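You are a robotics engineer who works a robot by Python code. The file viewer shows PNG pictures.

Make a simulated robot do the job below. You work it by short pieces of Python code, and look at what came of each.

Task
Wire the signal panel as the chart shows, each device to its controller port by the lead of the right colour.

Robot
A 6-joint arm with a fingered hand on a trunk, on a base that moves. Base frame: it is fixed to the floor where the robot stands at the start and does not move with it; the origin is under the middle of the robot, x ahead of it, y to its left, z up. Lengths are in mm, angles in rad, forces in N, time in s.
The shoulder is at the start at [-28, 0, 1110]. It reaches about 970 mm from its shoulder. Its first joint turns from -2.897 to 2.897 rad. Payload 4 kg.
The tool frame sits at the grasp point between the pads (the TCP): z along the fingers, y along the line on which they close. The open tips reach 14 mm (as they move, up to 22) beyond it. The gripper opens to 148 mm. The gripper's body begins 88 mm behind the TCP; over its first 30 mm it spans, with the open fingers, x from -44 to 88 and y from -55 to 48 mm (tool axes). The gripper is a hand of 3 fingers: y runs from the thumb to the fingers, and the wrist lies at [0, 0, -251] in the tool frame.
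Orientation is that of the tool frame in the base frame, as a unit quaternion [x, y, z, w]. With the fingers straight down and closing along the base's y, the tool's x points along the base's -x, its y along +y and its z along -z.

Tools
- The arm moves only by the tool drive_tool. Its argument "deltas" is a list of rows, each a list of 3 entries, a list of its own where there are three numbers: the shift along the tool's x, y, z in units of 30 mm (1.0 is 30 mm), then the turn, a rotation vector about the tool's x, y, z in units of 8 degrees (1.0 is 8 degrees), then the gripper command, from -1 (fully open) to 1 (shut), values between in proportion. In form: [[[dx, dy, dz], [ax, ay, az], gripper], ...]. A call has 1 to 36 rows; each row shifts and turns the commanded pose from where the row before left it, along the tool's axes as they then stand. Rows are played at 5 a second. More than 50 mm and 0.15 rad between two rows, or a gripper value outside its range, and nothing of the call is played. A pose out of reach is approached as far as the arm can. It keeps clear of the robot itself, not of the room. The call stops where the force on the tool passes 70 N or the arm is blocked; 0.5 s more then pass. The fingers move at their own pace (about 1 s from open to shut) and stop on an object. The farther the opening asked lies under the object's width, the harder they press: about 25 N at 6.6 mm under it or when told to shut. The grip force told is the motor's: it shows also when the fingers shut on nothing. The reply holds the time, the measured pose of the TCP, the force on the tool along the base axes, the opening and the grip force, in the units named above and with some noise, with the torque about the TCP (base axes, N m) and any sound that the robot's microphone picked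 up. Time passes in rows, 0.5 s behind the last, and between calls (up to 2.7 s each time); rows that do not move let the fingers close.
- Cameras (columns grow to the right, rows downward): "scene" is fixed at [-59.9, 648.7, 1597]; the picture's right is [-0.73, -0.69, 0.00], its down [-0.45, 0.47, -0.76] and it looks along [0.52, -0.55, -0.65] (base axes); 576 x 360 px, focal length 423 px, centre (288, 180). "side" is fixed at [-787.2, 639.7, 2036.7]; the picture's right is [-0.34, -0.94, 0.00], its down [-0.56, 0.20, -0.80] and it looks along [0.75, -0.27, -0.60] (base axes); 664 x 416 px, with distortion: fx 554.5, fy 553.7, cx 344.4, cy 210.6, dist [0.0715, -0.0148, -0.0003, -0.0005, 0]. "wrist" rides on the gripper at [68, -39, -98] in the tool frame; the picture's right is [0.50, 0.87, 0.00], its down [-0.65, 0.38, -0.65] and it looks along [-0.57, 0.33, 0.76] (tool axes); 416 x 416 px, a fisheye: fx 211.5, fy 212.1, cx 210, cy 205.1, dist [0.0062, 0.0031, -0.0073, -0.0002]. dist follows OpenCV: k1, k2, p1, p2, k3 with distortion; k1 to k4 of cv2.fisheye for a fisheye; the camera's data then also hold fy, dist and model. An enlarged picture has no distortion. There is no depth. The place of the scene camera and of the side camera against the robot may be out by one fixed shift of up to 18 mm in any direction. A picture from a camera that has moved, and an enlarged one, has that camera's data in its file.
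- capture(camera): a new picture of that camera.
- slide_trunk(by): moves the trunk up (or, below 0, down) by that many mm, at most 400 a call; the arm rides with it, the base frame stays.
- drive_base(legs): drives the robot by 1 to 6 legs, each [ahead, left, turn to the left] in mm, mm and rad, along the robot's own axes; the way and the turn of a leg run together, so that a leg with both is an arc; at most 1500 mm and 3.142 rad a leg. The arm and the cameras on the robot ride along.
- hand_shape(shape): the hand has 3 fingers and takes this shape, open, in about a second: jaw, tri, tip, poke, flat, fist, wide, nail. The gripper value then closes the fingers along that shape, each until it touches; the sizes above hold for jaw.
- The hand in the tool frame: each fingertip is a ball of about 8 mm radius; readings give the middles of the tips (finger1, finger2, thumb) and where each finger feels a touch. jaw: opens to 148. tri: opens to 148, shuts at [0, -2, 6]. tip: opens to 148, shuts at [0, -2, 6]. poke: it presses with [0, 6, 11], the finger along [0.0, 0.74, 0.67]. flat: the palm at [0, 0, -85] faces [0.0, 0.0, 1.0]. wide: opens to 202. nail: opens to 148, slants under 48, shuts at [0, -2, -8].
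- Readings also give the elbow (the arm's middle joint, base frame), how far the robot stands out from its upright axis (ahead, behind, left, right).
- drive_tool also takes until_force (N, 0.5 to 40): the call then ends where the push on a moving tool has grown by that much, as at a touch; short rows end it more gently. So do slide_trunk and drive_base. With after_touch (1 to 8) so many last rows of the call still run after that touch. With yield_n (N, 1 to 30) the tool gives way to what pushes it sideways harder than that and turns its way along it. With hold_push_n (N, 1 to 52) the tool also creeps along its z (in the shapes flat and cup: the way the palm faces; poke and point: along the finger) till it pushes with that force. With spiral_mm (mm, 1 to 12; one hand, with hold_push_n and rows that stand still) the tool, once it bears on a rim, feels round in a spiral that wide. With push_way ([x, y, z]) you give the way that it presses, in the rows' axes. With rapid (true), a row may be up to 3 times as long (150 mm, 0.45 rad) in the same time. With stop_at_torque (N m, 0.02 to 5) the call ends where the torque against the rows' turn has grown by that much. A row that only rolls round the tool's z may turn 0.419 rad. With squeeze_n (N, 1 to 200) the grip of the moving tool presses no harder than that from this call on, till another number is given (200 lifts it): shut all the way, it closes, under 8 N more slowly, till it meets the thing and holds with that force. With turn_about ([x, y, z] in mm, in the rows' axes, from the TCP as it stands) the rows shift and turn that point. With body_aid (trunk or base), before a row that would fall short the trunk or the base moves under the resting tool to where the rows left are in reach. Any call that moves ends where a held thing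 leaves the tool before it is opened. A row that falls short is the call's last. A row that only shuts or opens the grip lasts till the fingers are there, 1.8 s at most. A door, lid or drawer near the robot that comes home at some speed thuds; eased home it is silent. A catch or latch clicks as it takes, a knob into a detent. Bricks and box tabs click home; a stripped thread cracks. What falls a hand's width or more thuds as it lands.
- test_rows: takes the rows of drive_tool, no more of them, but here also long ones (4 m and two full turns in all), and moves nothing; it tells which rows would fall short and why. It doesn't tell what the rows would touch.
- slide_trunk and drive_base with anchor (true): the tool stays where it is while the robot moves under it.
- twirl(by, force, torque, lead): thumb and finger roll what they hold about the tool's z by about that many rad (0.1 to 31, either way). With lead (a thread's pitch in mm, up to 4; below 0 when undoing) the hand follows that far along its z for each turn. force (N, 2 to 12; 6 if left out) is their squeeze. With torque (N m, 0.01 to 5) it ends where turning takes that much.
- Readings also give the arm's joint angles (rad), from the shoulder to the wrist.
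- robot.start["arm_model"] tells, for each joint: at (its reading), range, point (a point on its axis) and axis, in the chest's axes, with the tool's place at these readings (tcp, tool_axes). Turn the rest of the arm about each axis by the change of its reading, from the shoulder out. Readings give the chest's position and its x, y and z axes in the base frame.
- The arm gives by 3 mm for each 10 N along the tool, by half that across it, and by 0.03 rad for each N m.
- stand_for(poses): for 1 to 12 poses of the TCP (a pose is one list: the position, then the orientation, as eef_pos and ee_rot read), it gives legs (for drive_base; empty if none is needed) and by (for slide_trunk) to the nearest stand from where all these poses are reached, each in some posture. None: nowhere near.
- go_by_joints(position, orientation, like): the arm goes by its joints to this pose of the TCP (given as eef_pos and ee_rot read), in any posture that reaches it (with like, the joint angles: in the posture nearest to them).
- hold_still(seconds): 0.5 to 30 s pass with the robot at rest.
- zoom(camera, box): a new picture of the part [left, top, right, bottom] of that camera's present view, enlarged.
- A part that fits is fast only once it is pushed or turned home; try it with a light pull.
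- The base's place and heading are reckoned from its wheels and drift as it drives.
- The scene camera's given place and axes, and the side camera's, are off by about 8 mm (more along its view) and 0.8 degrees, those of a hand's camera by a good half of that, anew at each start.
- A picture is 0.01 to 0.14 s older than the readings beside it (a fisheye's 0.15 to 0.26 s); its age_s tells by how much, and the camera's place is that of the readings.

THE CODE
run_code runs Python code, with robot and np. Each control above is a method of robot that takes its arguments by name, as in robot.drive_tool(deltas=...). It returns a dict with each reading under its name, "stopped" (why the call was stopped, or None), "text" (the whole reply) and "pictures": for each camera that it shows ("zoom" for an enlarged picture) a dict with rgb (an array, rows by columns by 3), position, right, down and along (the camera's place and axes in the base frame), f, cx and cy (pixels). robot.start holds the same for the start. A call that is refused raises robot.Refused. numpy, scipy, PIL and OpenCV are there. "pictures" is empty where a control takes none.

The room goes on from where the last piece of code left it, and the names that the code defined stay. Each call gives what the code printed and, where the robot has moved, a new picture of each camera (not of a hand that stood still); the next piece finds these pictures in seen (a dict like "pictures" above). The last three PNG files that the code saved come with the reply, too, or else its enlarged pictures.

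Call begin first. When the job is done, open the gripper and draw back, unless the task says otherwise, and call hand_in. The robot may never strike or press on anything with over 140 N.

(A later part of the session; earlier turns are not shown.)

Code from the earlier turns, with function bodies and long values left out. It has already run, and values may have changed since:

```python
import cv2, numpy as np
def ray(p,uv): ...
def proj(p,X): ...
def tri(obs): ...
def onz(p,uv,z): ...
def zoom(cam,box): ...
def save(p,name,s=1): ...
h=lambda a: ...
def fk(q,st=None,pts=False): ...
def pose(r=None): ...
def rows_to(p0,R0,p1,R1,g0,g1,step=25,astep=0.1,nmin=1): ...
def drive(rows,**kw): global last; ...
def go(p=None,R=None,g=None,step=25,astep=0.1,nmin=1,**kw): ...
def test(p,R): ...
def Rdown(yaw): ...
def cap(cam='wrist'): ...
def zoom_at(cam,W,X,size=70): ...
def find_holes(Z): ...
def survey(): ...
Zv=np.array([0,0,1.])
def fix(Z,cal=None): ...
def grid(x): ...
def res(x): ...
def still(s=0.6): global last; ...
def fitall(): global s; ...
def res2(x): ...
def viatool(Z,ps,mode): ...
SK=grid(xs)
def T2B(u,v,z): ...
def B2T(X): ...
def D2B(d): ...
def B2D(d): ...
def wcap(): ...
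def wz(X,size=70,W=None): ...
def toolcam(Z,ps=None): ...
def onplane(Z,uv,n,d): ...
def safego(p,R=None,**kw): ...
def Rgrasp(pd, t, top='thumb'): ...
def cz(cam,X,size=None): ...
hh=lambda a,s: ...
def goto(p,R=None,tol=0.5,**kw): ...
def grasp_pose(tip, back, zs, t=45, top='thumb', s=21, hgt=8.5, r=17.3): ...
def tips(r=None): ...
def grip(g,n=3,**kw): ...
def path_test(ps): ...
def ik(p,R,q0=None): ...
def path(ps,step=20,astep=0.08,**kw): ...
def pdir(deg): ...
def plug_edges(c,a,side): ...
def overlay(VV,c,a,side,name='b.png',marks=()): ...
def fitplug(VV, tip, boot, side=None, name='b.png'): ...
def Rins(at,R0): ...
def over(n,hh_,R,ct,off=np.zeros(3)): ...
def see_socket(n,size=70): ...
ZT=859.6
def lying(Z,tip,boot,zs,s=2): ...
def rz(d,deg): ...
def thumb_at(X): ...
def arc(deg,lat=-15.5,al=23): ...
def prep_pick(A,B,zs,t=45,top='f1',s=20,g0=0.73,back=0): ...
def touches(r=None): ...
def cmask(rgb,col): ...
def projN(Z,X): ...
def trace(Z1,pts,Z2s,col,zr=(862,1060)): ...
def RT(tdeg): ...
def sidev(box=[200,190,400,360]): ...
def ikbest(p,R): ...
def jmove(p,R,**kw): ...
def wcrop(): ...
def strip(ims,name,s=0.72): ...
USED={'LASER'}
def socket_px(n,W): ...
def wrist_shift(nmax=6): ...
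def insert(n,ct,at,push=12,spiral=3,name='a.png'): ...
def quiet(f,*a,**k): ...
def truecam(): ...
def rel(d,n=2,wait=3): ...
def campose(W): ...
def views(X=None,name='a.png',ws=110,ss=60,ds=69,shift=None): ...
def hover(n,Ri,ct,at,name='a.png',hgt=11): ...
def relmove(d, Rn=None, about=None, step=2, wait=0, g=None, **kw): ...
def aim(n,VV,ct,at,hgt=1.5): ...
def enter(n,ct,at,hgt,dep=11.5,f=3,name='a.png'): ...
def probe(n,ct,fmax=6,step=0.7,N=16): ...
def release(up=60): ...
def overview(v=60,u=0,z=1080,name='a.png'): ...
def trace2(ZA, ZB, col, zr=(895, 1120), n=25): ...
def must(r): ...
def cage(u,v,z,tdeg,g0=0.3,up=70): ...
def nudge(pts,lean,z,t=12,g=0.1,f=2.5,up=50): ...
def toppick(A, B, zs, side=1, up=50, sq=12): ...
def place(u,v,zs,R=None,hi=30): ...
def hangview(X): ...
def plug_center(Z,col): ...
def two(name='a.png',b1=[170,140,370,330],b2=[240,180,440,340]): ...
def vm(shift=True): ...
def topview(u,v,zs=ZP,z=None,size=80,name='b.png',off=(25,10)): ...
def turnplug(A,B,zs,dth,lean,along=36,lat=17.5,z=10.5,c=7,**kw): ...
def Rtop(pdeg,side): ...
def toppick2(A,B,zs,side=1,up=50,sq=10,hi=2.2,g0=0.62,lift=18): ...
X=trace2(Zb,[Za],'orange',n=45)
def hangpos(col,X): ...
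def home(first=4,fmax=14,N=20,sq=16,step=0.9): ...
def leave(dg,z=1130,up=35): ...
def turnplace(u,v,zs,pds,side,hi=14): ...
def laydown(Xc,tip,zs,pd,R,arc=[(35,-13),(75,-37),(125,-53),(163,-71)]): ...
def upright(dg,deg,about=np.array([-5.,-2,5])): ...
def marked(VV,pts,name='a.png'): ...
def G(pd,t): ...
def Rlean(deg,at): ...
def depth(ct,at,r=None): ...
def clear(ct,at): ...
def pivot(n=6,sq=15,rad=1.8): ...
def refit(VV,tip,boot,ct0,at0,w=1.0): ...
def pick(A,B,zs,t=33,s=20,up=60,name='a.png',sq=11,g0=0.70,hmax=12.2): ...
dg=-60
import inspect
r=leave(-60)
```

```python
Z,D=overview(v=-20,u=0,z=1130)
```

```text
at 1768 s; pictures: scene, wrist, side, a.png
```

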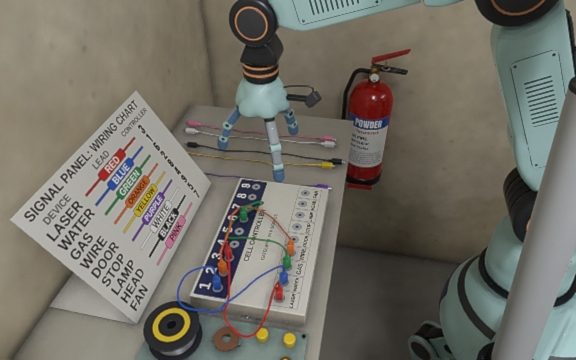

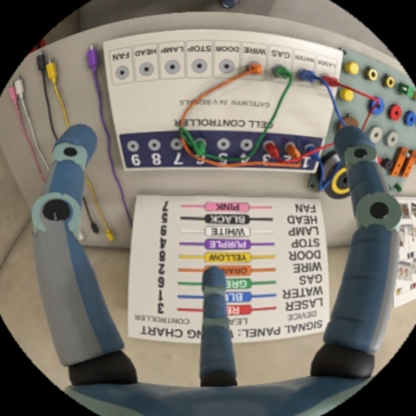

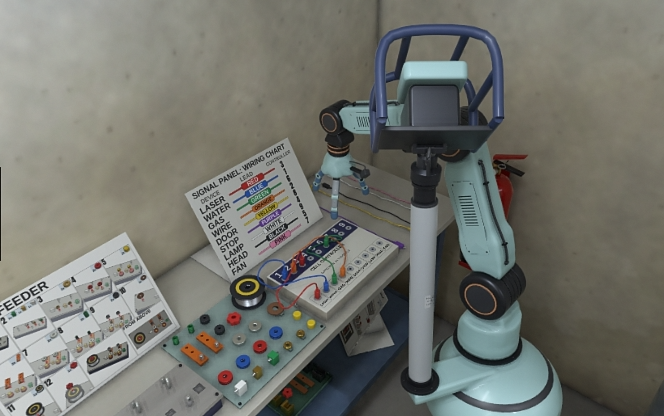

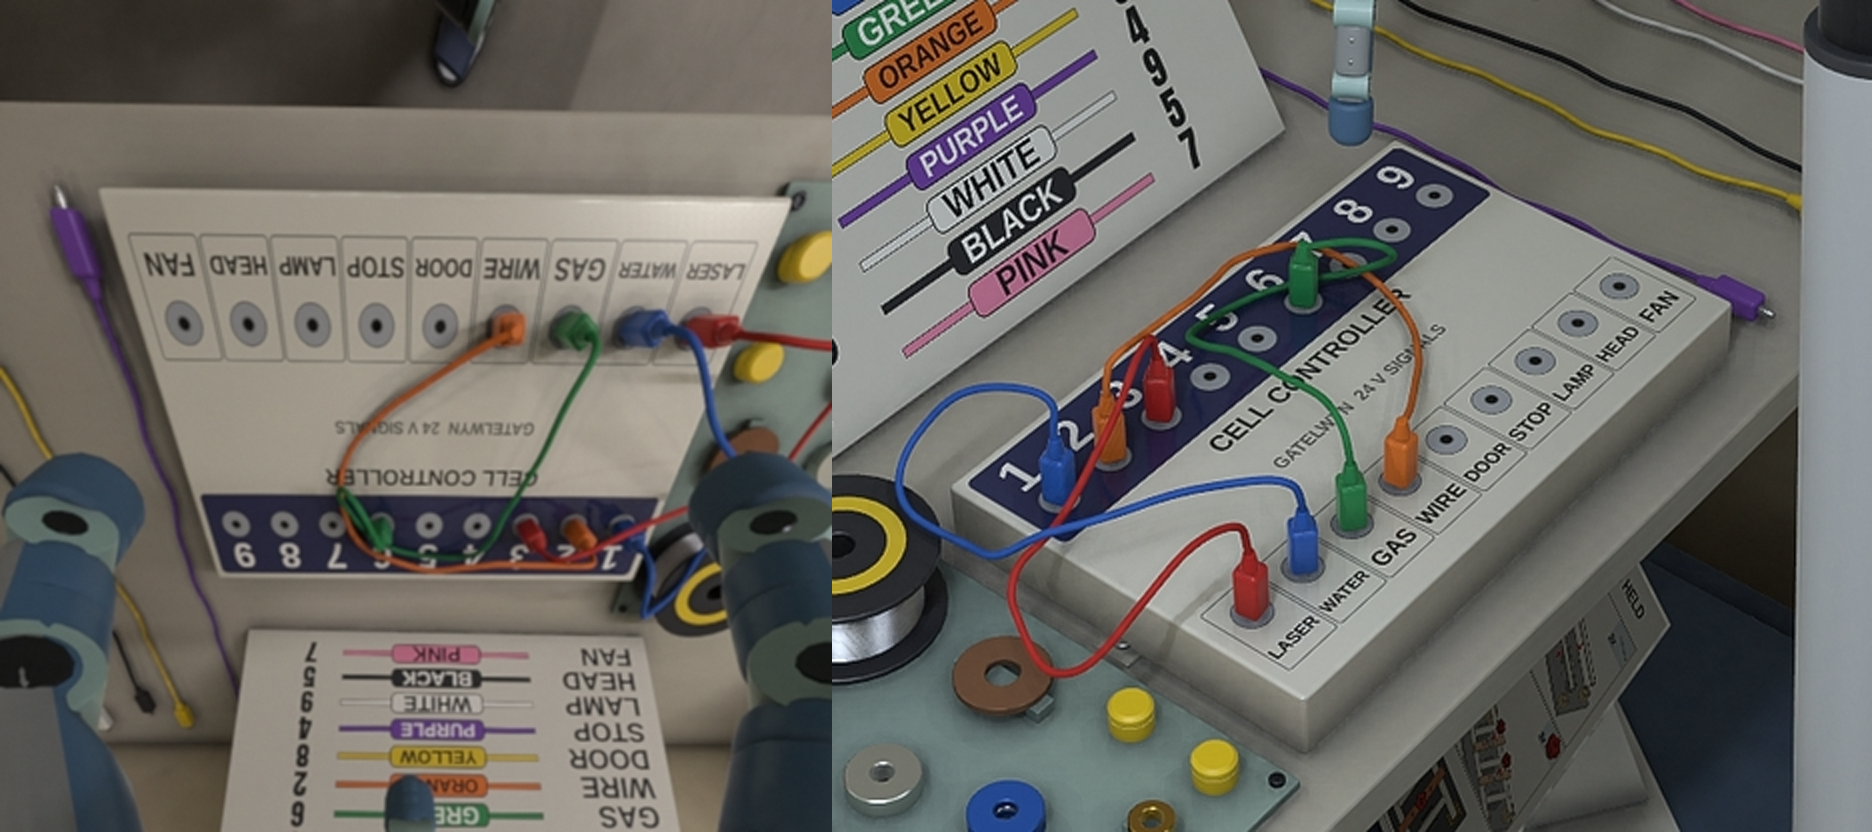

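```python
Z=topview(-100,-265,ZT,z=ZT+150,size=230,name='b.png',off=(35,10))
```

```text
at 1773 s; pictures: scene, wrist, side, b.png
```

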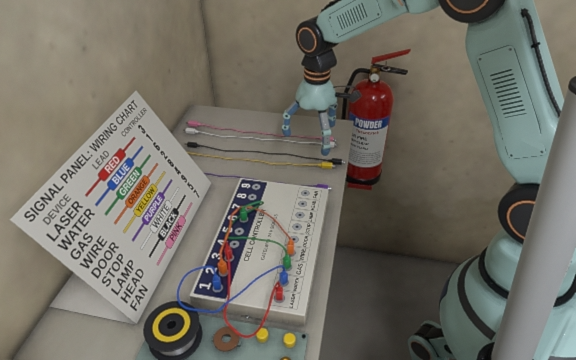

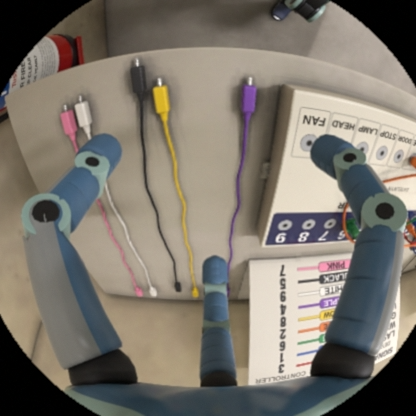

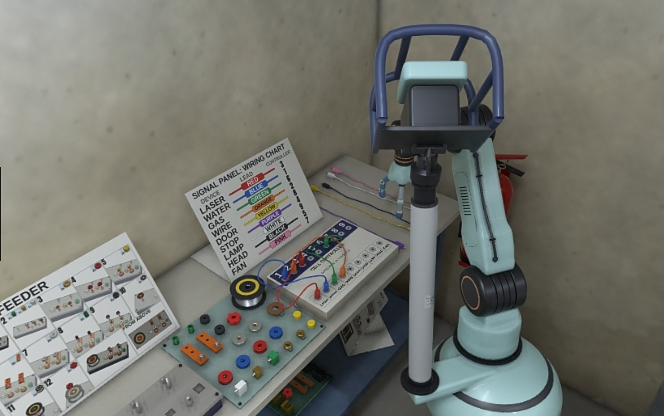

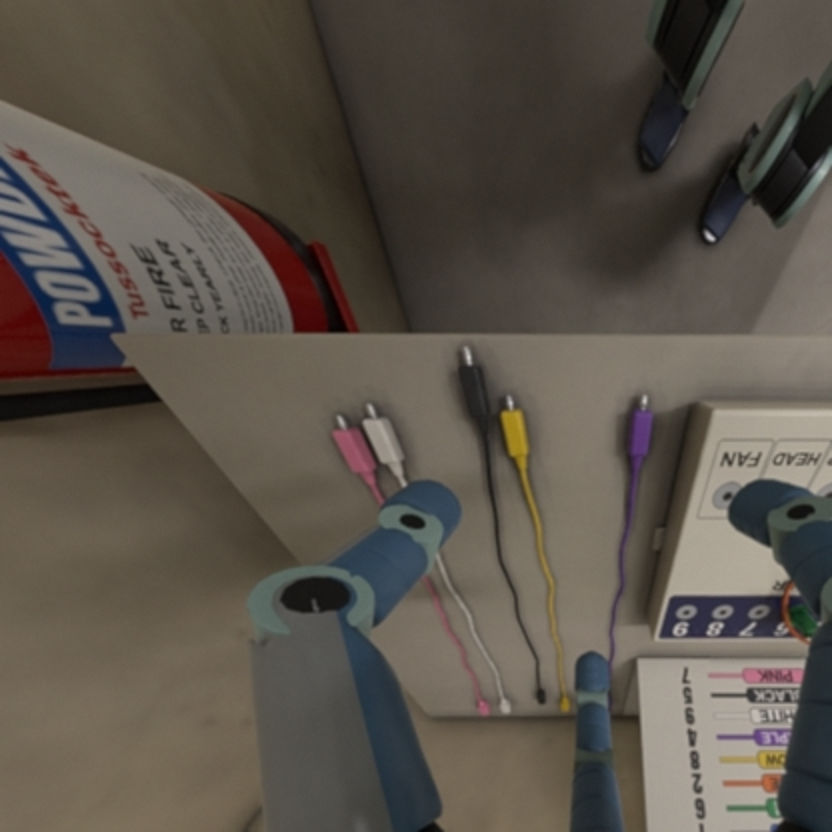

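```python
for nm,t_,b_ in (('yellow',(508,396),(524,478)),('black',(466,346),(485,435)),('white',(369,403),(402,482)),('pink',(339,415),(376,490)),('purple',(644,395),(636,477))):
    print(nm); A,B=lying(Z,t_,b_,ZT)
Z=wz((A+B)/2,80,wcap()); save(Z,'b.png',2)
print(wall_time() if 'wall_time' in globals() else '', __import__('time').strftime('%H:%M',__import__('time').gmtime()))
```

```text
yellow
tip [-121.47 -311.65  866.4 ] boot [ -65.03 -308.67  866.4 ] len 56.5 dir -177.0
black
tip [-147.68 -333.49  866.4 ] boot [ -97.09 -333.47  866.4 ] len 50.6 dir -180.0
white
tip [-117.31 -410.42  866.4 ] boot [ -61.77 -411.37  866.4 ] len 55.5 dir 179.0
pink
tip [-110.02 -435.78  866.4 ] boot [ -54.98 -436.48  866.4 ] len 55.0 dir 179.3
purple
tip [-122.12 -216.73  866.4 ] boot [ -65.8  -215.38  866.4 ] len 56.3 dir -178.6
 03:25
at 1773 s; pictures: b.png
```

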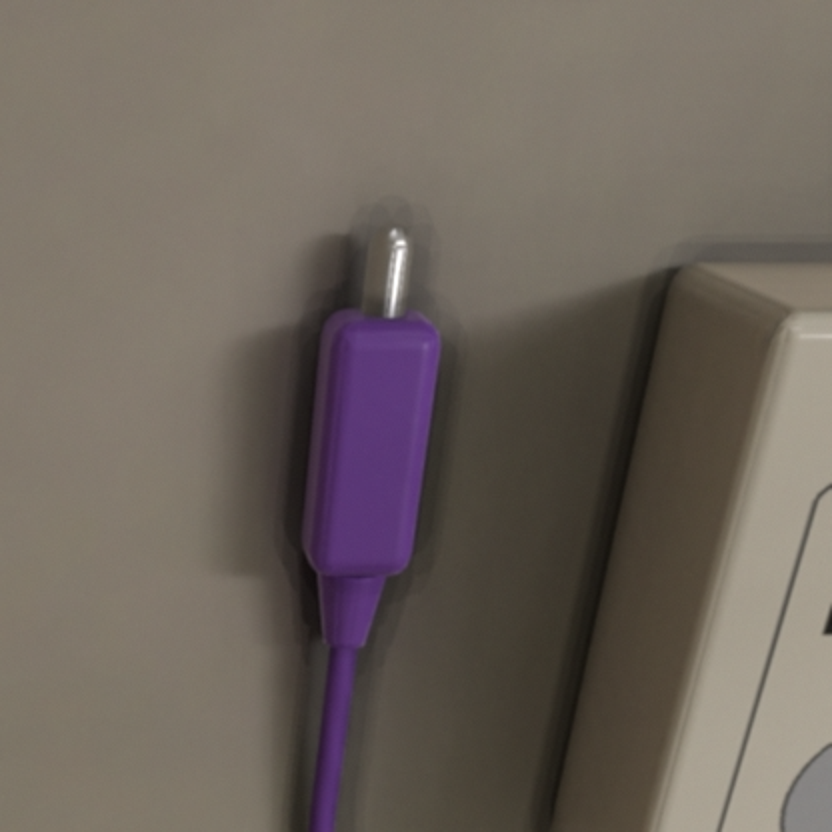

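```python
A,B=lying(Z,(396,228),(343,648),ZT)
def topdown(A,B,zs,side=1,up=60,g0=0.66,sh=0):
    pd=(A-B)*[1,1,0];pd/=np.linalg.norm(pd); y=rz(pd,-90*side); R=np.column_stack([np.cross(y,-Zv),y,-Zv])
    p=(A+B)/2+y*(6+sh); p[2]=zs+14.5; print('ik',*ikbest(p,R))
    drive([[[0,0,0],[0,0,0],0.5]]*4+[[[0,0,0],[0,0,0],g0]]*3)
    must(jmove(p+Zv*up,R,astep=0.12)); r=safego(p+Zv*20,R,step=6,until_force=2.5); print(r['stopped'],touches()); still(0.5)
    if r['stopped'] is None:
        r=go(p-Zv*2,R,step=2,until_force=2.2); print('down',tips()[:,2]-zs,touches(),r['wrist_force'])
    save(wcrop(),'b.png',2); return R
def topgrab(sq=10,hi=0.4,lift=14):
    if hi: relmove(Zv*hi,wait=2)
    a=wcrop()
    r=drive([[[0,0,0],[0,0,0],1.0]]*6,squeeze_n=sq); print(r['grasp_force'],r['fingertips'],r.get('touch')); b=wcrop()
    r=relmove(Zv*lift,step=5,wait=2); print(r['grasp_force'],r['fingertips'],r.get('touch')); c=wcrop()
    strip([a,b,c],'b.png',1.0)
R=topdown(A,B,ZT,side=1,sh=-1.5)
print(tips())
```

```text
tip [-122.34 -216.3   866.4 ] boot [ -72.26 -216.76  866.4 ] len 50.1 dir 179.5
ik [-0.03  0.46  0.    1.96 -0.01  0.57 -2.09] 0.0
None []
STOPPED: stopped in row 11: the force on the tool changed by as much as was asked; the commanded pose now lies on the row's line, as far along as the tool got
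down [9.21 9.73 9.36] [None, array([ -79.3, -202.7,  860.4]), None] [0.3, 0.2, 1.7]
[[-115.27 -201.61  868.81]
 [ -79.07 -202.    869.33]
 [ -97.6  -232.7   868.96]]
at 1784 s; pictures: scene, wrist, side, b.png
```

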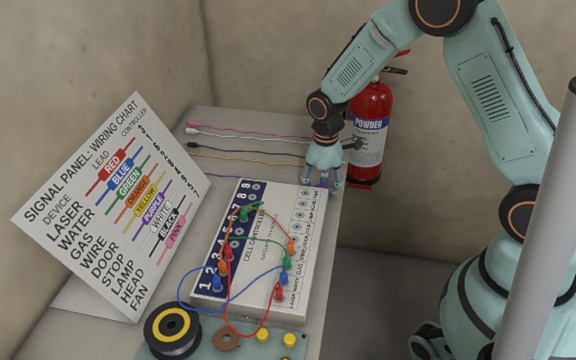

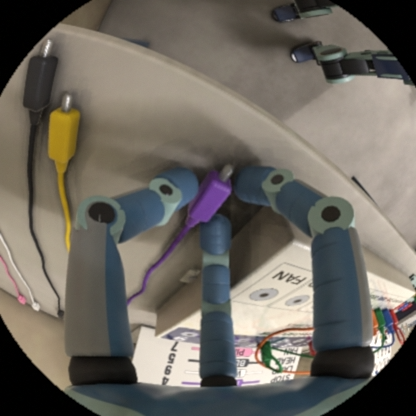

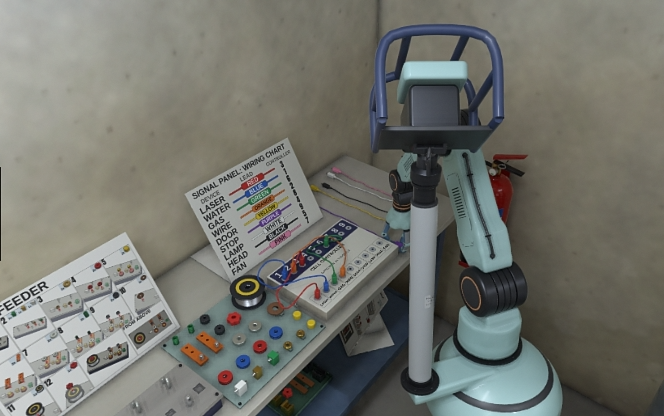

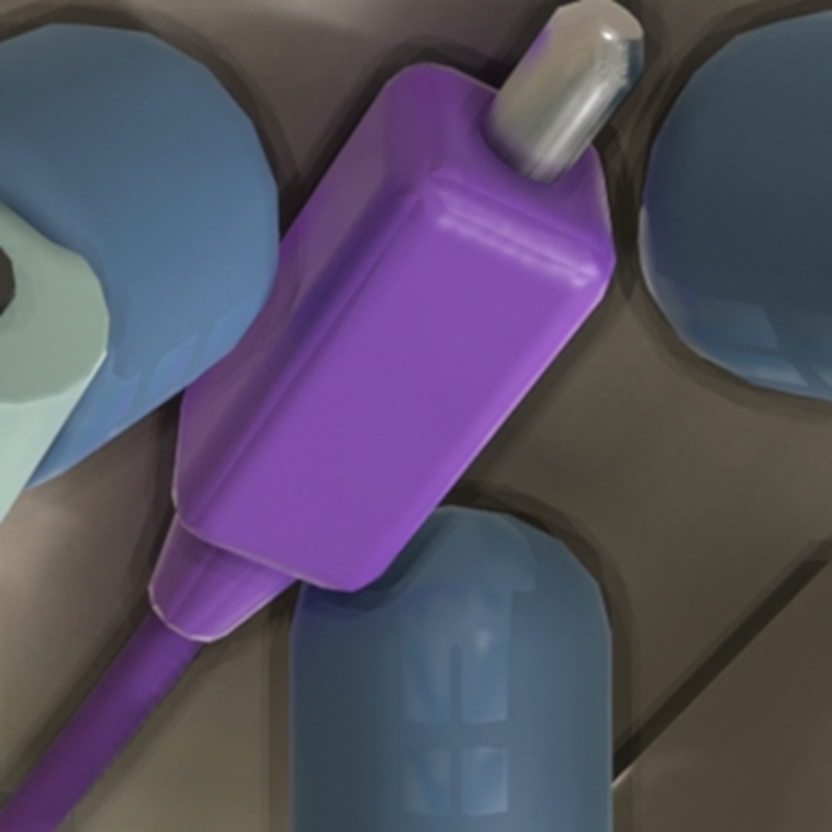

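```python
topgrab(sq=9,hi=0.4,lift=10)
p0,R0=pose()
r=relmove(D2B([4,-42,0]),step=6,wait=2); print(r['grasp_force'],r.get('touch'))
r=relmove(-Zv*13,step=2,until_force=1.8); print(tips()[:,2]-ZT,touches())
drive([[[0,0,0],[0,0,0],0.6]]*4); relmove(Zv*50,step=8,until_force=3)
Z=topview(-95,-258,ZT,size=80)
```

```text
8.5 [[8.7, 7.8, 2.7], [-8.4, 7.9, 3.6], [0.1, -16.2, 3.8]] [[8.1, 1.8, 4.0], [-7.1, 1.7, 6.7], [0.7, -11.7, 5.6]]
9.2 [[7.9, 6.6, 3.2], [-7.0, 6.5, 3.8], [0.1, -17.8, 4.9]] [[8.4, 1.3, 5.5], [-7.1, 2.1, 6.2], [0.1, -13.1, 5.3]]
9.1 [[7.9, 2.1, 4.3], [-6.8, 1.9, 5.5], [0.2, -12.1, 5.7]]
STOPPED: stopped in row 7: the force on the tool changed by as much as was asked; the commanded pose now lies on the row's line, as far along as the tool got
[12.21 11.32 10.17] [array([-100.7, -251.8,  870.7]), array([ -85.8, -251.6,  870.4]), array([ -93.8, -265.5,  870. ])]
at 1799 s; pictures: scene, wrist, side, b.png
```

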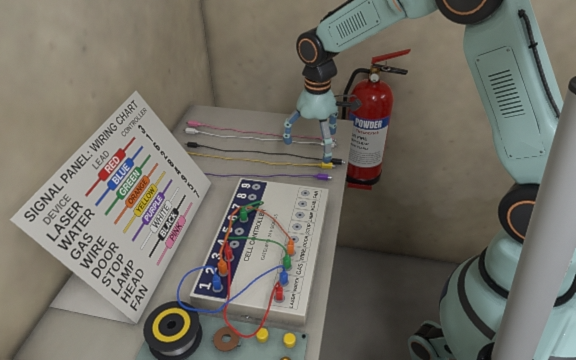

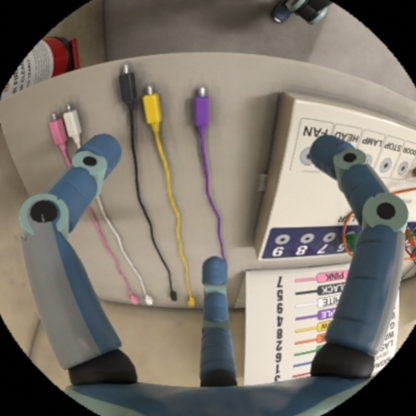

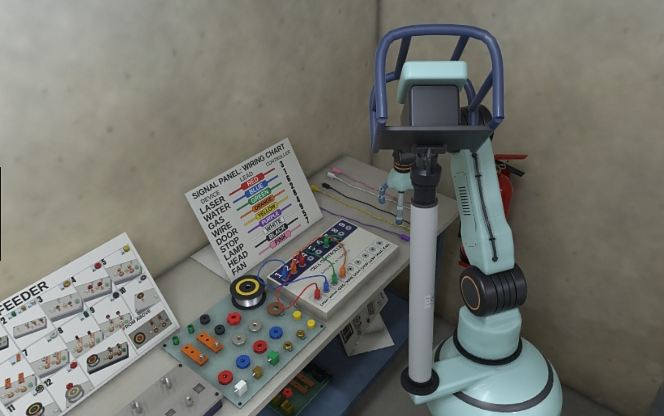

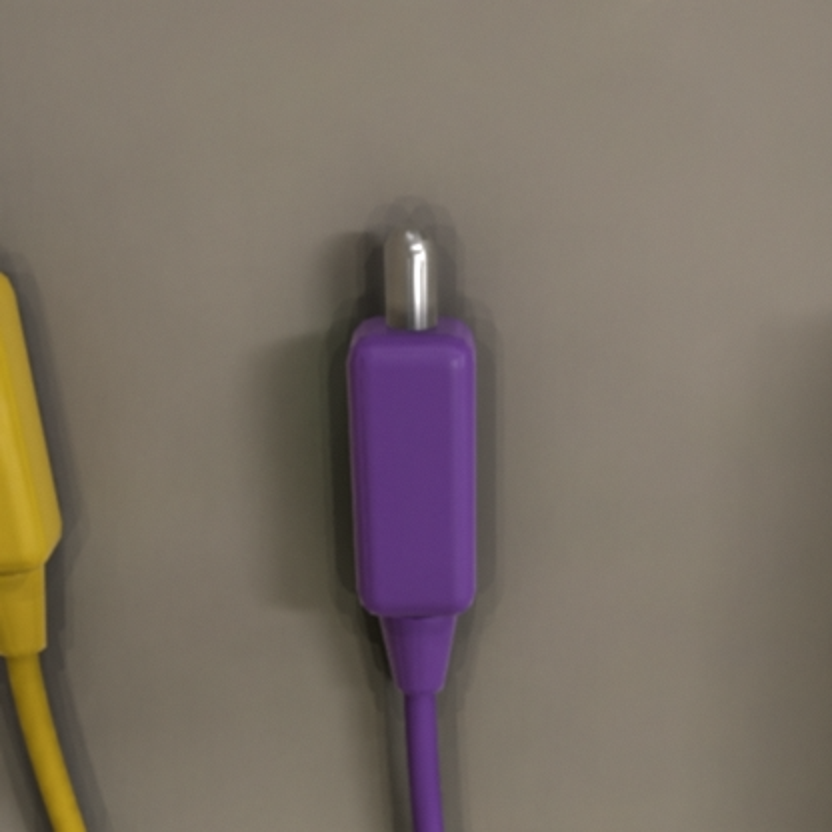

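```python
A,B=lying(Z,(411,229),(422,694),ZT)
print(robot.start['arm_model'].keys() if hasattr(robot.start['arm_model'],'keys') else '')
for top,al,leans in (('f1',33,(60,90,120,138,160,180,200,225)),('thumb',46,(-30,-45,-60,-90,-120,-135,-160))):
    TOP=top
    for n in ('STOP','DOOR','LAMP','FAN','4','7','9'):
        s=''
        for dg in leans:
            q,e=ikbest(SK[n]+Zv*35,G(dg,-al)); s+=f' {dg}:{"ok" if e<1 else "NO"}({q[3]:.1f},{q[5]:.1f},{q[6]:.1f})'
        print(top,n,s)
TOP='f1'
```

```text
tip [-118.29 -259.5   866.4 ] boot [ -67.92 -259.14  866.4 ] len 50.4 dir -179.6
dict_keys(['at', 'range', 'point', 'axis', 'slides', 'tcp', 'tool_axes'])
f1 STOP  60:ok(1.8,1.2,0.5) 90:ok(2.0,0.9,0.3) 120:ok(2.3,0.7,0.2) 138:ok(2.4,0.5,0.3) 160:ok(2.5,-0.3,-2.7) 180:ok(2.5,-0.2,-2.0) 200:ok(2.4,-0.3,-1.4) 225:ok(2.3,-0.6,-1.2)
f1 DOOR  60:ok(1.8,1.2,0.6) 90:ok(2.0,1.0,0.4) 120:ok(2.3,0.7,0.3) 138:ok(2.4,0.6,0.3) 160:ok(2.5,-0.4,-2.8) 180:ok(2.5,-0.2,-2.3) 200:ok(2.5,-0.3,-1.5) 225:ok(2.3,-0.5,-1.2)
f1 LAMP  60:ok(1.8,1.1,0.5) 90:ok(2.1,0.9,0.3) 120:ok(2.3,0.6,0.2) 138:ok(2.4,0.4,0.2) 160:ok(2.5,-0.3,-2.6) 180:ok(2.5,-0.2,-1.7) 200:ok(2.4,-0.4,-1.3) 225:ok(2.2,-0.6,-1.2)
f1 FAN  60:ok(1.8,1.1,0.3) 90:ok(2.1,0.8,0.2) 120:ok(2.3,0.5,0.1) 138:ok(2.4,0.3,0.3) 160:ok(2.4,-0.2,-2.1) 180:ok(2.4,-0.3,-1.3) 200:ok(2.3,-0.5,-1.2) 225:ok(2.1,-0.8,-1.2)
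f1 4  60:ok(1.2,1.5,0.4) 90:ok(1.5,1.2,0.2) 120:ok(1.8,0.8,-0.0) 138:ok(1.9,0.6,-0.1) 160:ok(2.1,0.3,-0.2) 180:ok(2.1,0.1,-0.1) 200:ok(2.1,-0.2,-0.7) 225:ok(1.9,-0.5,-0.8)
f1 7  60:ok(1.3,1.4,0.3) 90:ok(1.6,1.0,0.1) 120:ok(1.9,0.7,-0.1) 138:ok(2.0,0.5,-0.2) 160:ok(2.1,0.2,-0.3) 180:ok(2.1,-0.1,-0.7) 200:ok(2.0,-0.3,-0.7) 225:ok(1.8,-0.7,-0.9)
f1 9  60:ok(1.2,1.3,0.2) 90:ok(1.6,1.0,-0.0) 120:ok(1.8,0.6,-0.2) 138:ok(2.0,0.4,-0.4) 160:ok(2.0,0.1,-0.7) 180:ok(2.0,-0.2,-0.5) 200:ok(1.9,-0.5,-0.7) 225:ok(1.7,-0.8,-0.9)
thumb STOP  -30:ok(1.4,1.6,-2.9) -45:ok(1.4,1.6,-2.8) -60:ok(1.6,1.4,-2.7) -90:ok(1.8,1.2,-2.6) -120:ok(2.2,0.9,-2.6) -135:ok(2.3,0.8,-2.7) -160:ok(2.5,0.7,-2.9)
thumb DOOR  -30:ok(1.4,1.6,-2.9) -45:ok(1.5,1.5,-2.8) -60:ok(1.6,1.4,-2.7) -90:ok(1.9,1.1,-2.6) -120:ok(2.2,0.8,-2.6) -135:ok(2.4,0.7,-2.7) -160:NO(2.6,0.6,-3.0)
thumb LAMP  -30:ok(1.3,1.7,-3.0) -45:ok(1.4,1.6,-2.8) -60:ok(1.5,1.5,-2.7) -90:ok(1.8,1.2,-2.6) -120:ok(2.1,1.0,-2.6) -135:ok(2.2,0.8,-2.6) -160:ok(2.5,0.7,-2.8)
thumb FAN  -30:NO(1.1,1.8,-3.0) -45:ok(1.2,1.7,-2.9) -60:ok(1.3,1.6,-2.8) -90:ok(1.6,1.4,-2.6) -120:ok(1.9,1.1,-2.5) -135:ok(2.1,0.9,-2.5) -160:ok(2.3,0.7,-2.7)
thumb 4  -30:NO(0.5,2.0,-2.7) -45:ok(0.8,1.8,-2.5) -60:ok(1.0,1.6,-2.4) -90:ok(1.5,1.2,-2.3) -120:ok(1.9,0.8,-2.3) -135:ok(2.0,0.6,-2.4) -160:ok(2.2,-0.4,0.3)
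thumb 7  -30:NO(0.5,2.0,-2.8) -45:NO(0.5,2.0,-2.6) -60:ok(0.8,1.8,-2.5) -90:ok(1.3,1.4,-2.3) -120:ok(1.7,1.0,-2.3) -135:ok(1.9,0.8,-2.3) -160:ok(2.1,0.5,-2.5)
thumb 9  -30:NO(0.5,2.0,-2.9) -45:NO(0.5,2.0,-2.7) -60:NO(0.4,2.0,-2.5) -90:ok(1.0,1.5,-2.3) -120:ok(1.5,1.1,-2.3) -135:ok(1.7,0.9,-2.3) -160:ok(2.0,0.6,-2.4)
at 1799 s; pictures: none, as the robot has not moved
```

```python
TOP='f1'
pick(A,B,ZT,t=33,s=20.3,sq=11,up=60)
```

```text
ik [-0.08  0.81  0.    1.35 -0.28  1.36 -2.45] 0.0
STOPPED: stopped in row 10: the force on the tool changed by as much as was asked; the commanded pose now lies on the row's line, as far along as the tool got
down [26.99 11.68 10.97] [None, None, array([ -88.7, -277.7,  860.3])] [-0.1, -0.1, 0.4]
pinch 3.2 [np.float64(13.7), np.float64(12.2), np.float64(11.7)]
held 7.6 [[8.9, 4.7, 4.9], [-12.0, 7.2, 6.2], [-1.0, -15.2, 4.7]] [[4.6, 6.9, 13.6], [-8.7, 2.9, 4.9], [-1.9, -10.2, 4.5]]
at 1814 s; pictures: scene, wrist, side, a.png
```

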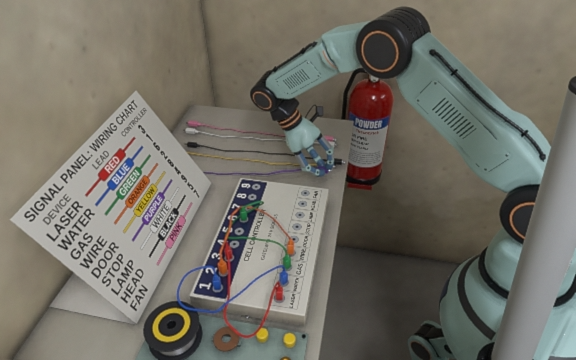

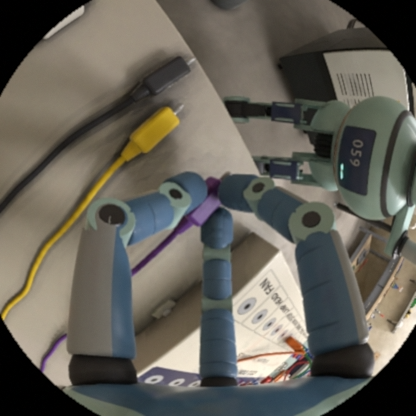

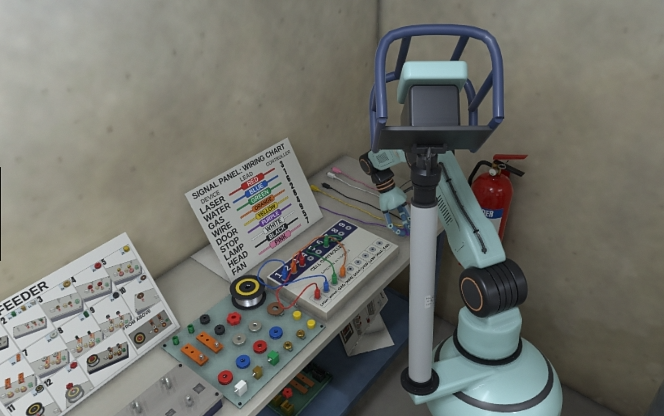

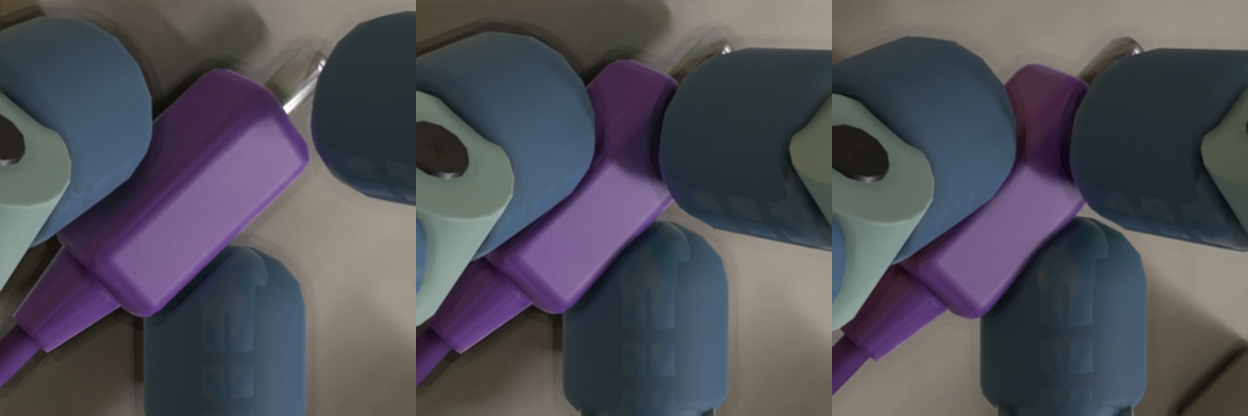

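```python
r=grip(1.0,5,squeeze_n=11); print(r['grasp_force'],r.get('touch'))
ps=[(T2B(-70,-257,950),G(178,20)),(T2B(-20,-250,1080),G(170,3)),(T2B(10,-240,1200),G(155,-10))]
r=must(path(ps,step=10,astep=0.06)); print(r['grasp_force'],r.get('touch'),r.get('heard'),r['wrist_force'])
two('a.png',b1=[150,20,400,260],b2=[250,90,470,300])
```

```text
1.0 w 13.7 F 8.6 tips [[8.7, 3.4, 4.8], [-11.5, 7.5, 4.5], [-1.0, -15.2, 4.7]] touch [[4.6, 5.6, 14.7], [-8.7, 1.9, 4.8], [-1.9, -9.9, 6.0]] wf [-0.04, -0.05, -0.14]
8.6 [[4.6, 5.6, 14.7], [-8.7, 1.9, 4.8], [-1.9, -9.9, 6.0]]
11.3 [[5.0, 6.5, 14.5], [-9.4, 2.2, 4.7], [-2.3, -9.7, 4.3]] None [0.1, 0.2, -0.9]
at 1823 s; pictures: scene, wrist, side, a.png
```

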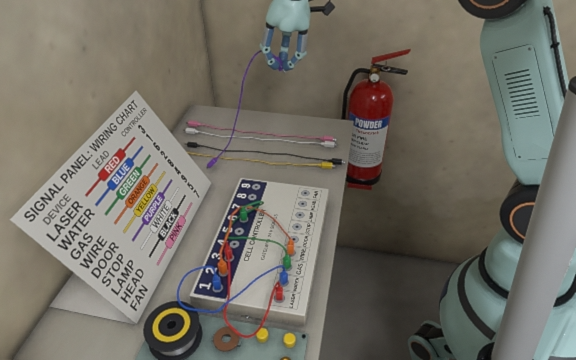

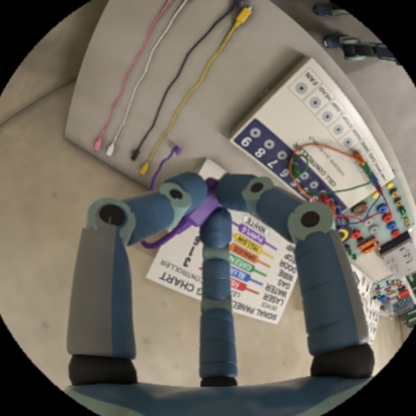

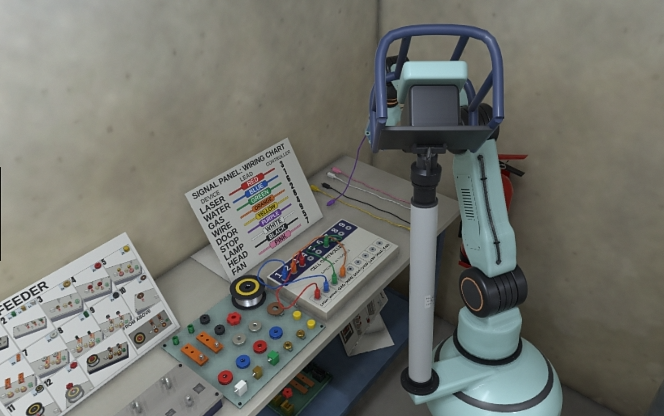

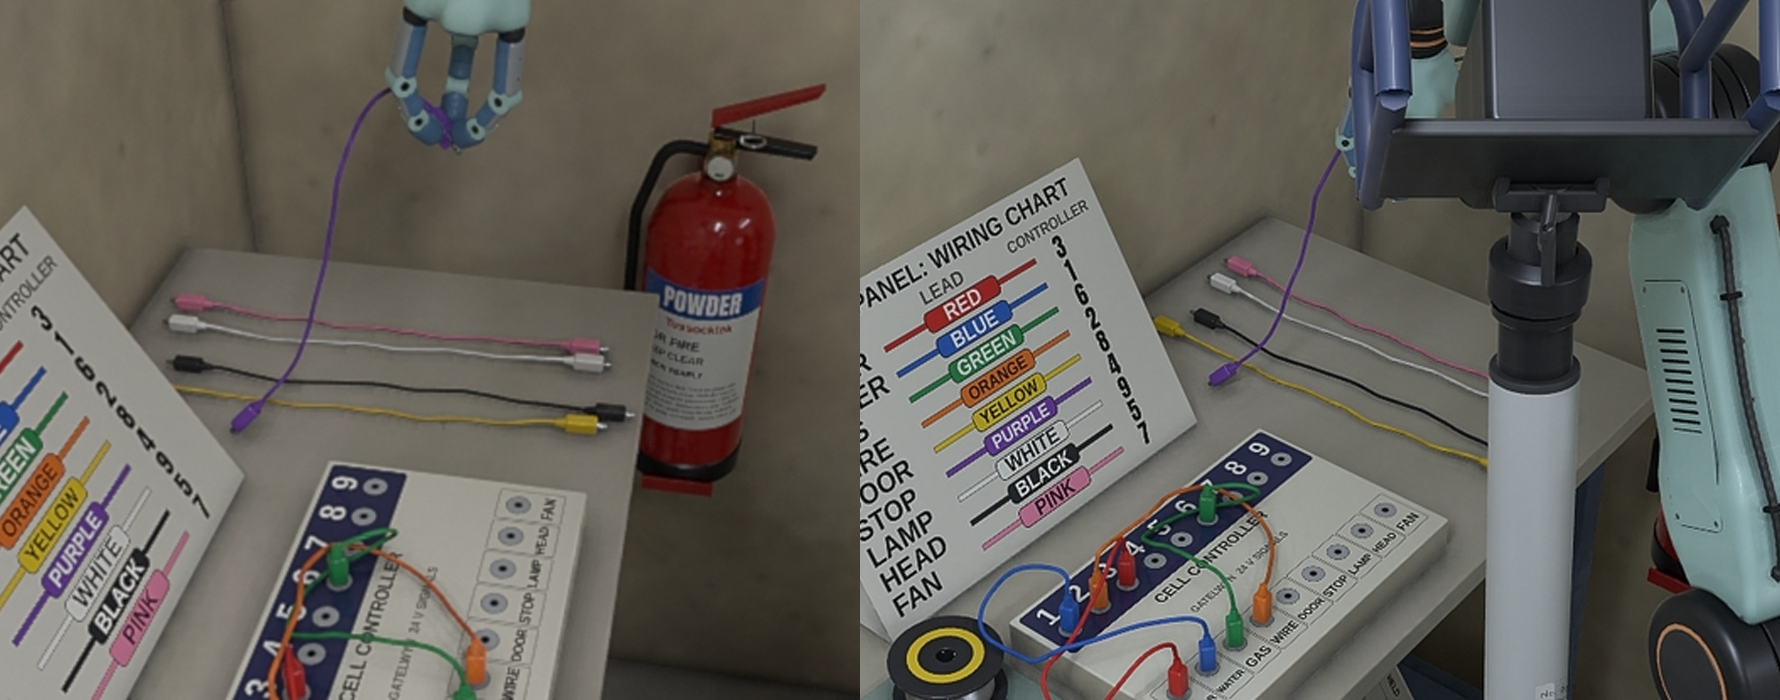

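```python
ps=[(T2B(70,-230,1235),G(148,-12)),(T2B(105,-215,1270),G(140,-14)),(T2B(100,-205,1325),G(130,-14))]
print(path_test(ps))
r=must(path(ps,step=6,astep=0.05)); print(r['grasp_force'],r.get('touch'),r.get('heard'),r['wrist_force'])
ps=[(T2B(60,-150,1330),G(120,-10)),(T2B(0,-80,1330),G(110,-8))]
r=must(path(ps,step=5,astep=0.05)); still(8)
X=T2B(22,-140,950); Xc=hangpos('purple',X)
```

```text
would fall short: row 3 (row 3: the arm is stretched; short by 35.0 mm and 0.105 rad; the last pose is in reach with the trunk moved by 50.0 mm; with body_aid the robot looks for a place from which the rows are in reach)
fingertips at the last pose, as now bent (base frame): [[590.0, 128.0, 1318.0], [610.0, 136.0, 1321.0], [603.0, 112.0, 1322.0]]
Traceback (most recent call last):
  File "code206", line 3, in <module>
    r=must(path(ps,step=6,astep=0.05)); print(r['grasp_force'],r.get('touch'),r.get('heard'),r['wrist_force'])
           ~~~~^^^^^^^^^^^^^^^^^^^^^^
  File "code31", line 12, in path
    if not tx.startswith('every row'): raise Exception('unreachable: '+tx)
                                       ^^^^^^^^^^^^^^^^^^^^^^^^^^^^^^^^^^^
Exception: unreachable: would fall short: row 3 (row 3: the arm is stretched; short by 35.0 mm and 0.105 rad; the last pose is in reach with the trunk moved by 50.0 mm; with body_aid the robot looks for a place from which the rows are in reach)
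fingertips at the last pose, as now bent (base frame): [[590.0, 128.0, 1318.0], [610.0, 136.0, 1321.0], [603.0, 112.0, 1322.0]]
at 1823 s; pictures: scene, wrist, side
```

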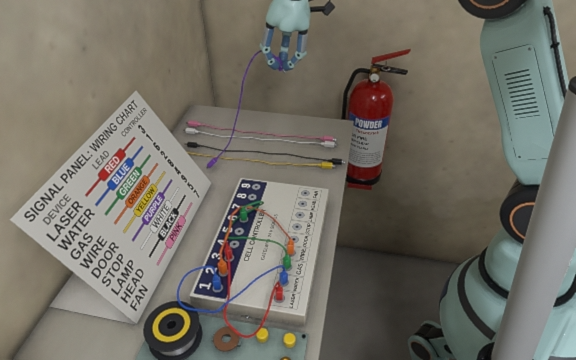

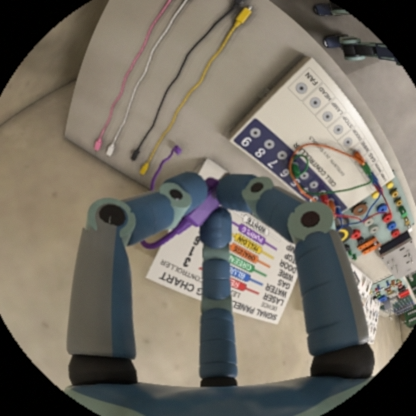

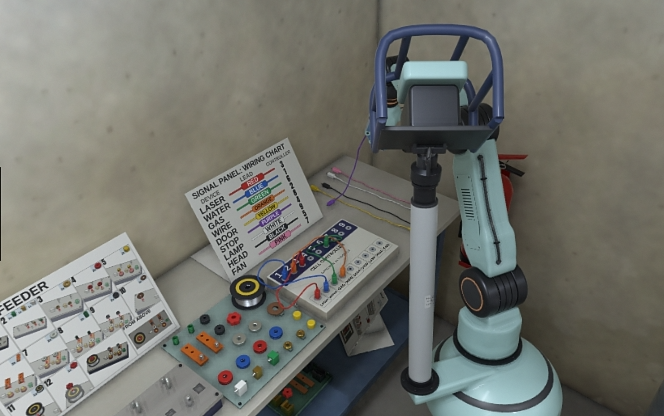

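```python
ps=[(T2B(55,-225,1230),G(148,-14)),(T2B(70,-205,1265),G(140,-17)),(T2B(45,-190,1320),G(130,-17)),(T2B(20,-140,1328),G(120,-13)),(T2B(-10,-75,1330),G(110,-8))]
print(path_test(ps))
r=must(path(ps,step=5,astep=0.05)); print(r['grasp_force'],r.get('touch'),r.get('heard'),r['wrist_force'])
still(10)
X=T2B(12,-135,950); Xc=hangpos('purple',X)
```

```text
every row is in reach
fingertips at the last pose, as now bent (base frame): [[428.0, 182.0, 1324.0], [449.0, 182.0, 1325.0], [435.0, 162.0, 1326.0]]
11.2 [[4.0, 5.7, 14.7], [-8.8, 2.3, 5.4], [-3.2, -10.5, 5.3]] None [-0.3, -0.6, -0.7]
[  15.59 -142.04  961.45] [0.0, 0.0]
at 1846 s; pictures: scene, wrist, side, a.png
```

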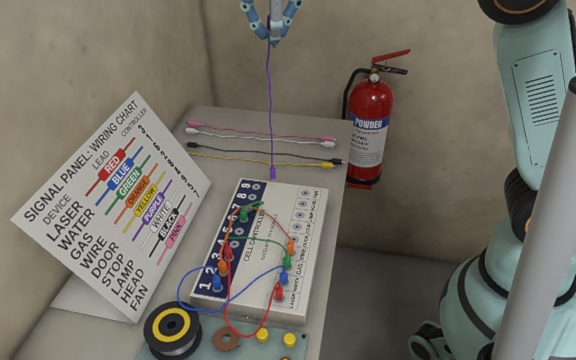

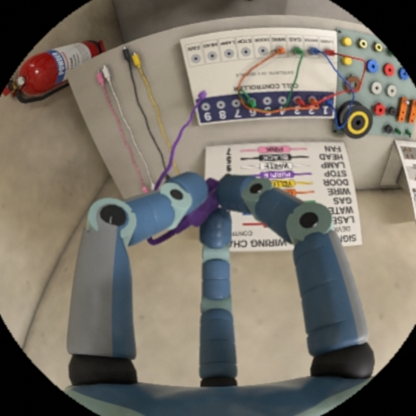

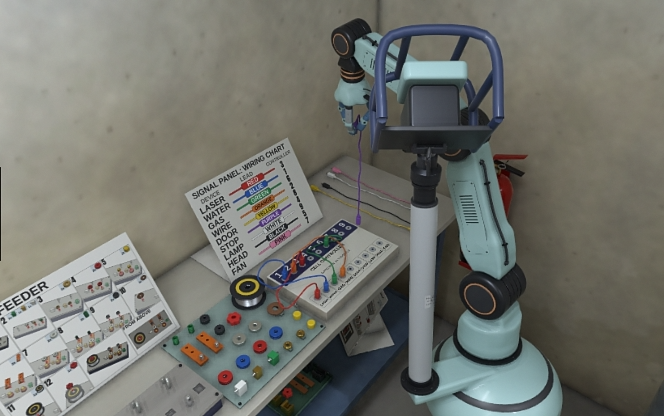

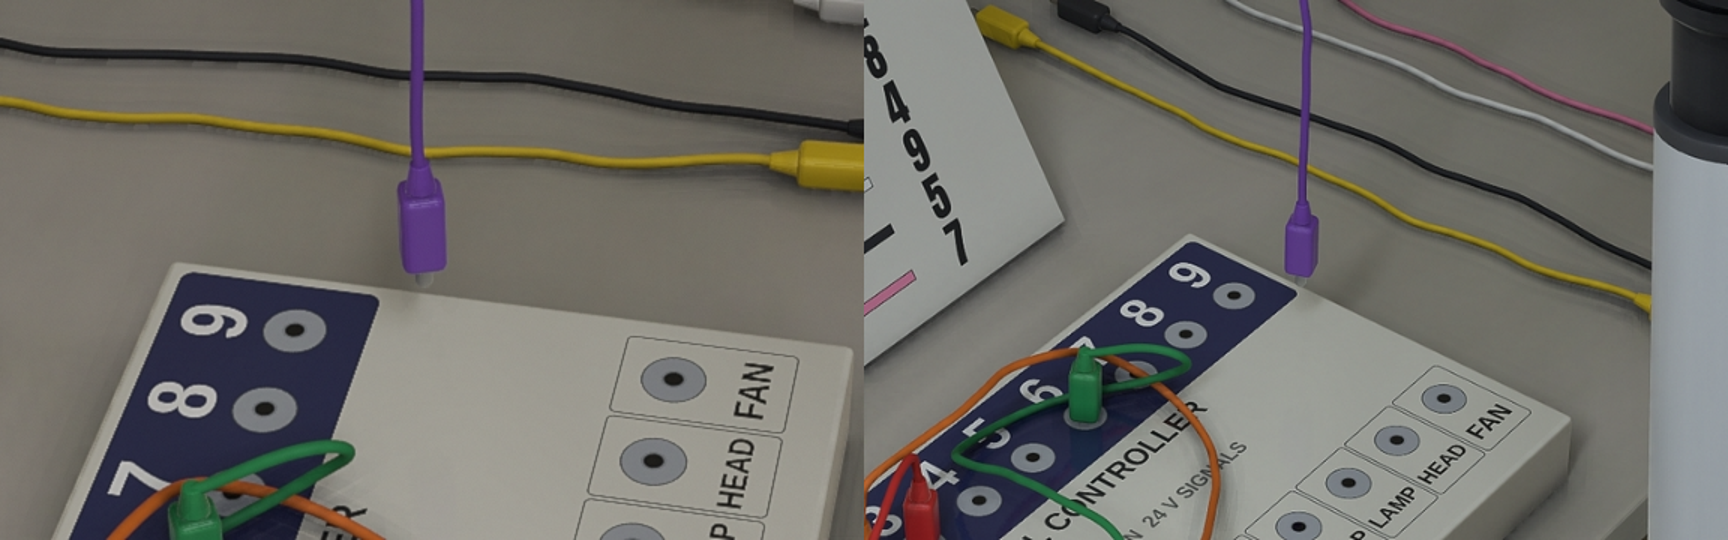

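```python
R=pose()[1]
laydown(Xc,(10,-268),ZT,100,R)
two('a.png',b1=[150,60,400,300],b2=[250,110,470,320])
```

```text
[ -42.8   -39.76 1183.7 ] 8.1 None
at 1862 s; pictures: scene, wrist, side, a.png
```

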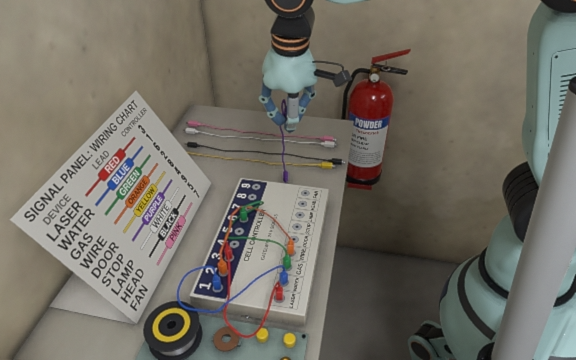

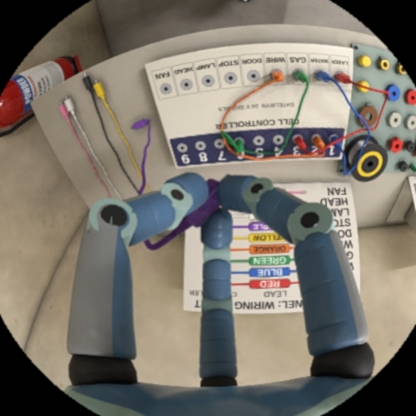

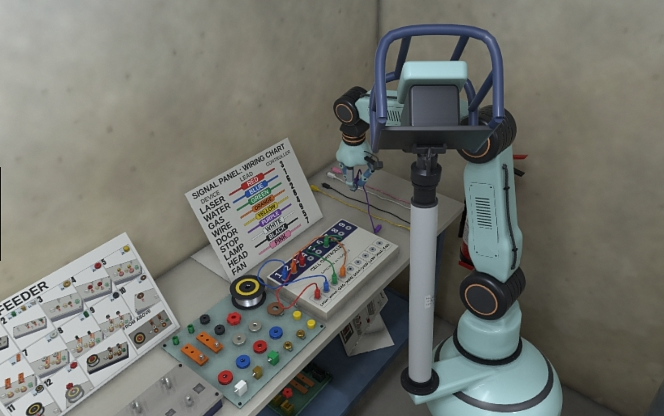

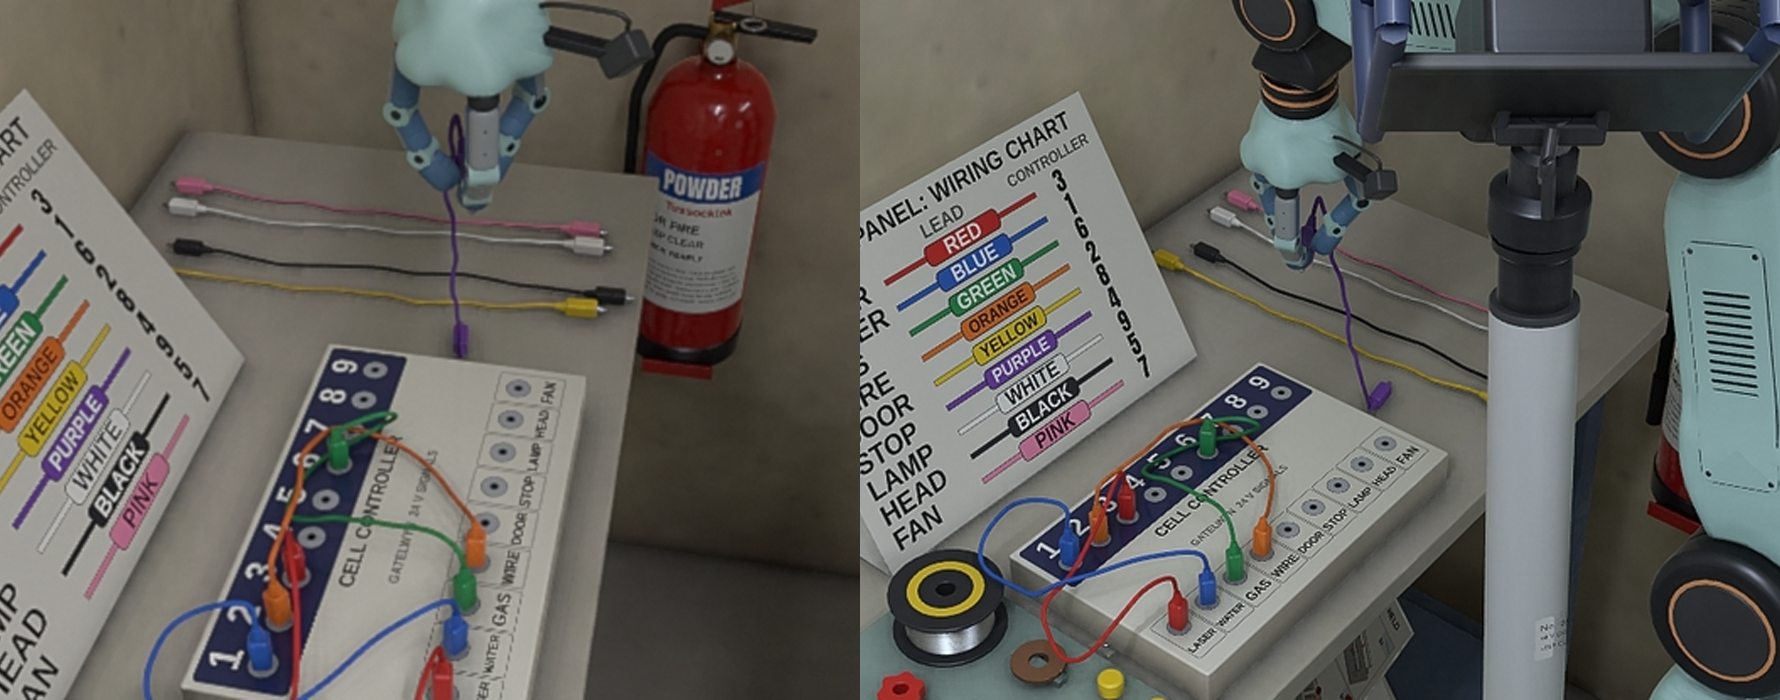

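```python
ps=[(T2B(-55,15,1125),G(112,-6)),(T2B(-70,45,1060),G(115,-4)),(T2B(-75,20,1015),G(118,-2)),(T2B(-70,-20,1000),G(120,0))]
r=must(path(ps,step=8,astep=0.06)); print(r['grasp_force'],r.get('touch'),r.get('heard'))
two('a.png',b1=[150,60,400,300],b2=[250,110,470,320])
```

```text
8.0 [[4.0, 6.1, 13.0], [-9.0, 3.2, 5.7], [-2.9, -10.0, 4.7]] None
at 1870 s; pictures: scene, wrist, side, a.png
```

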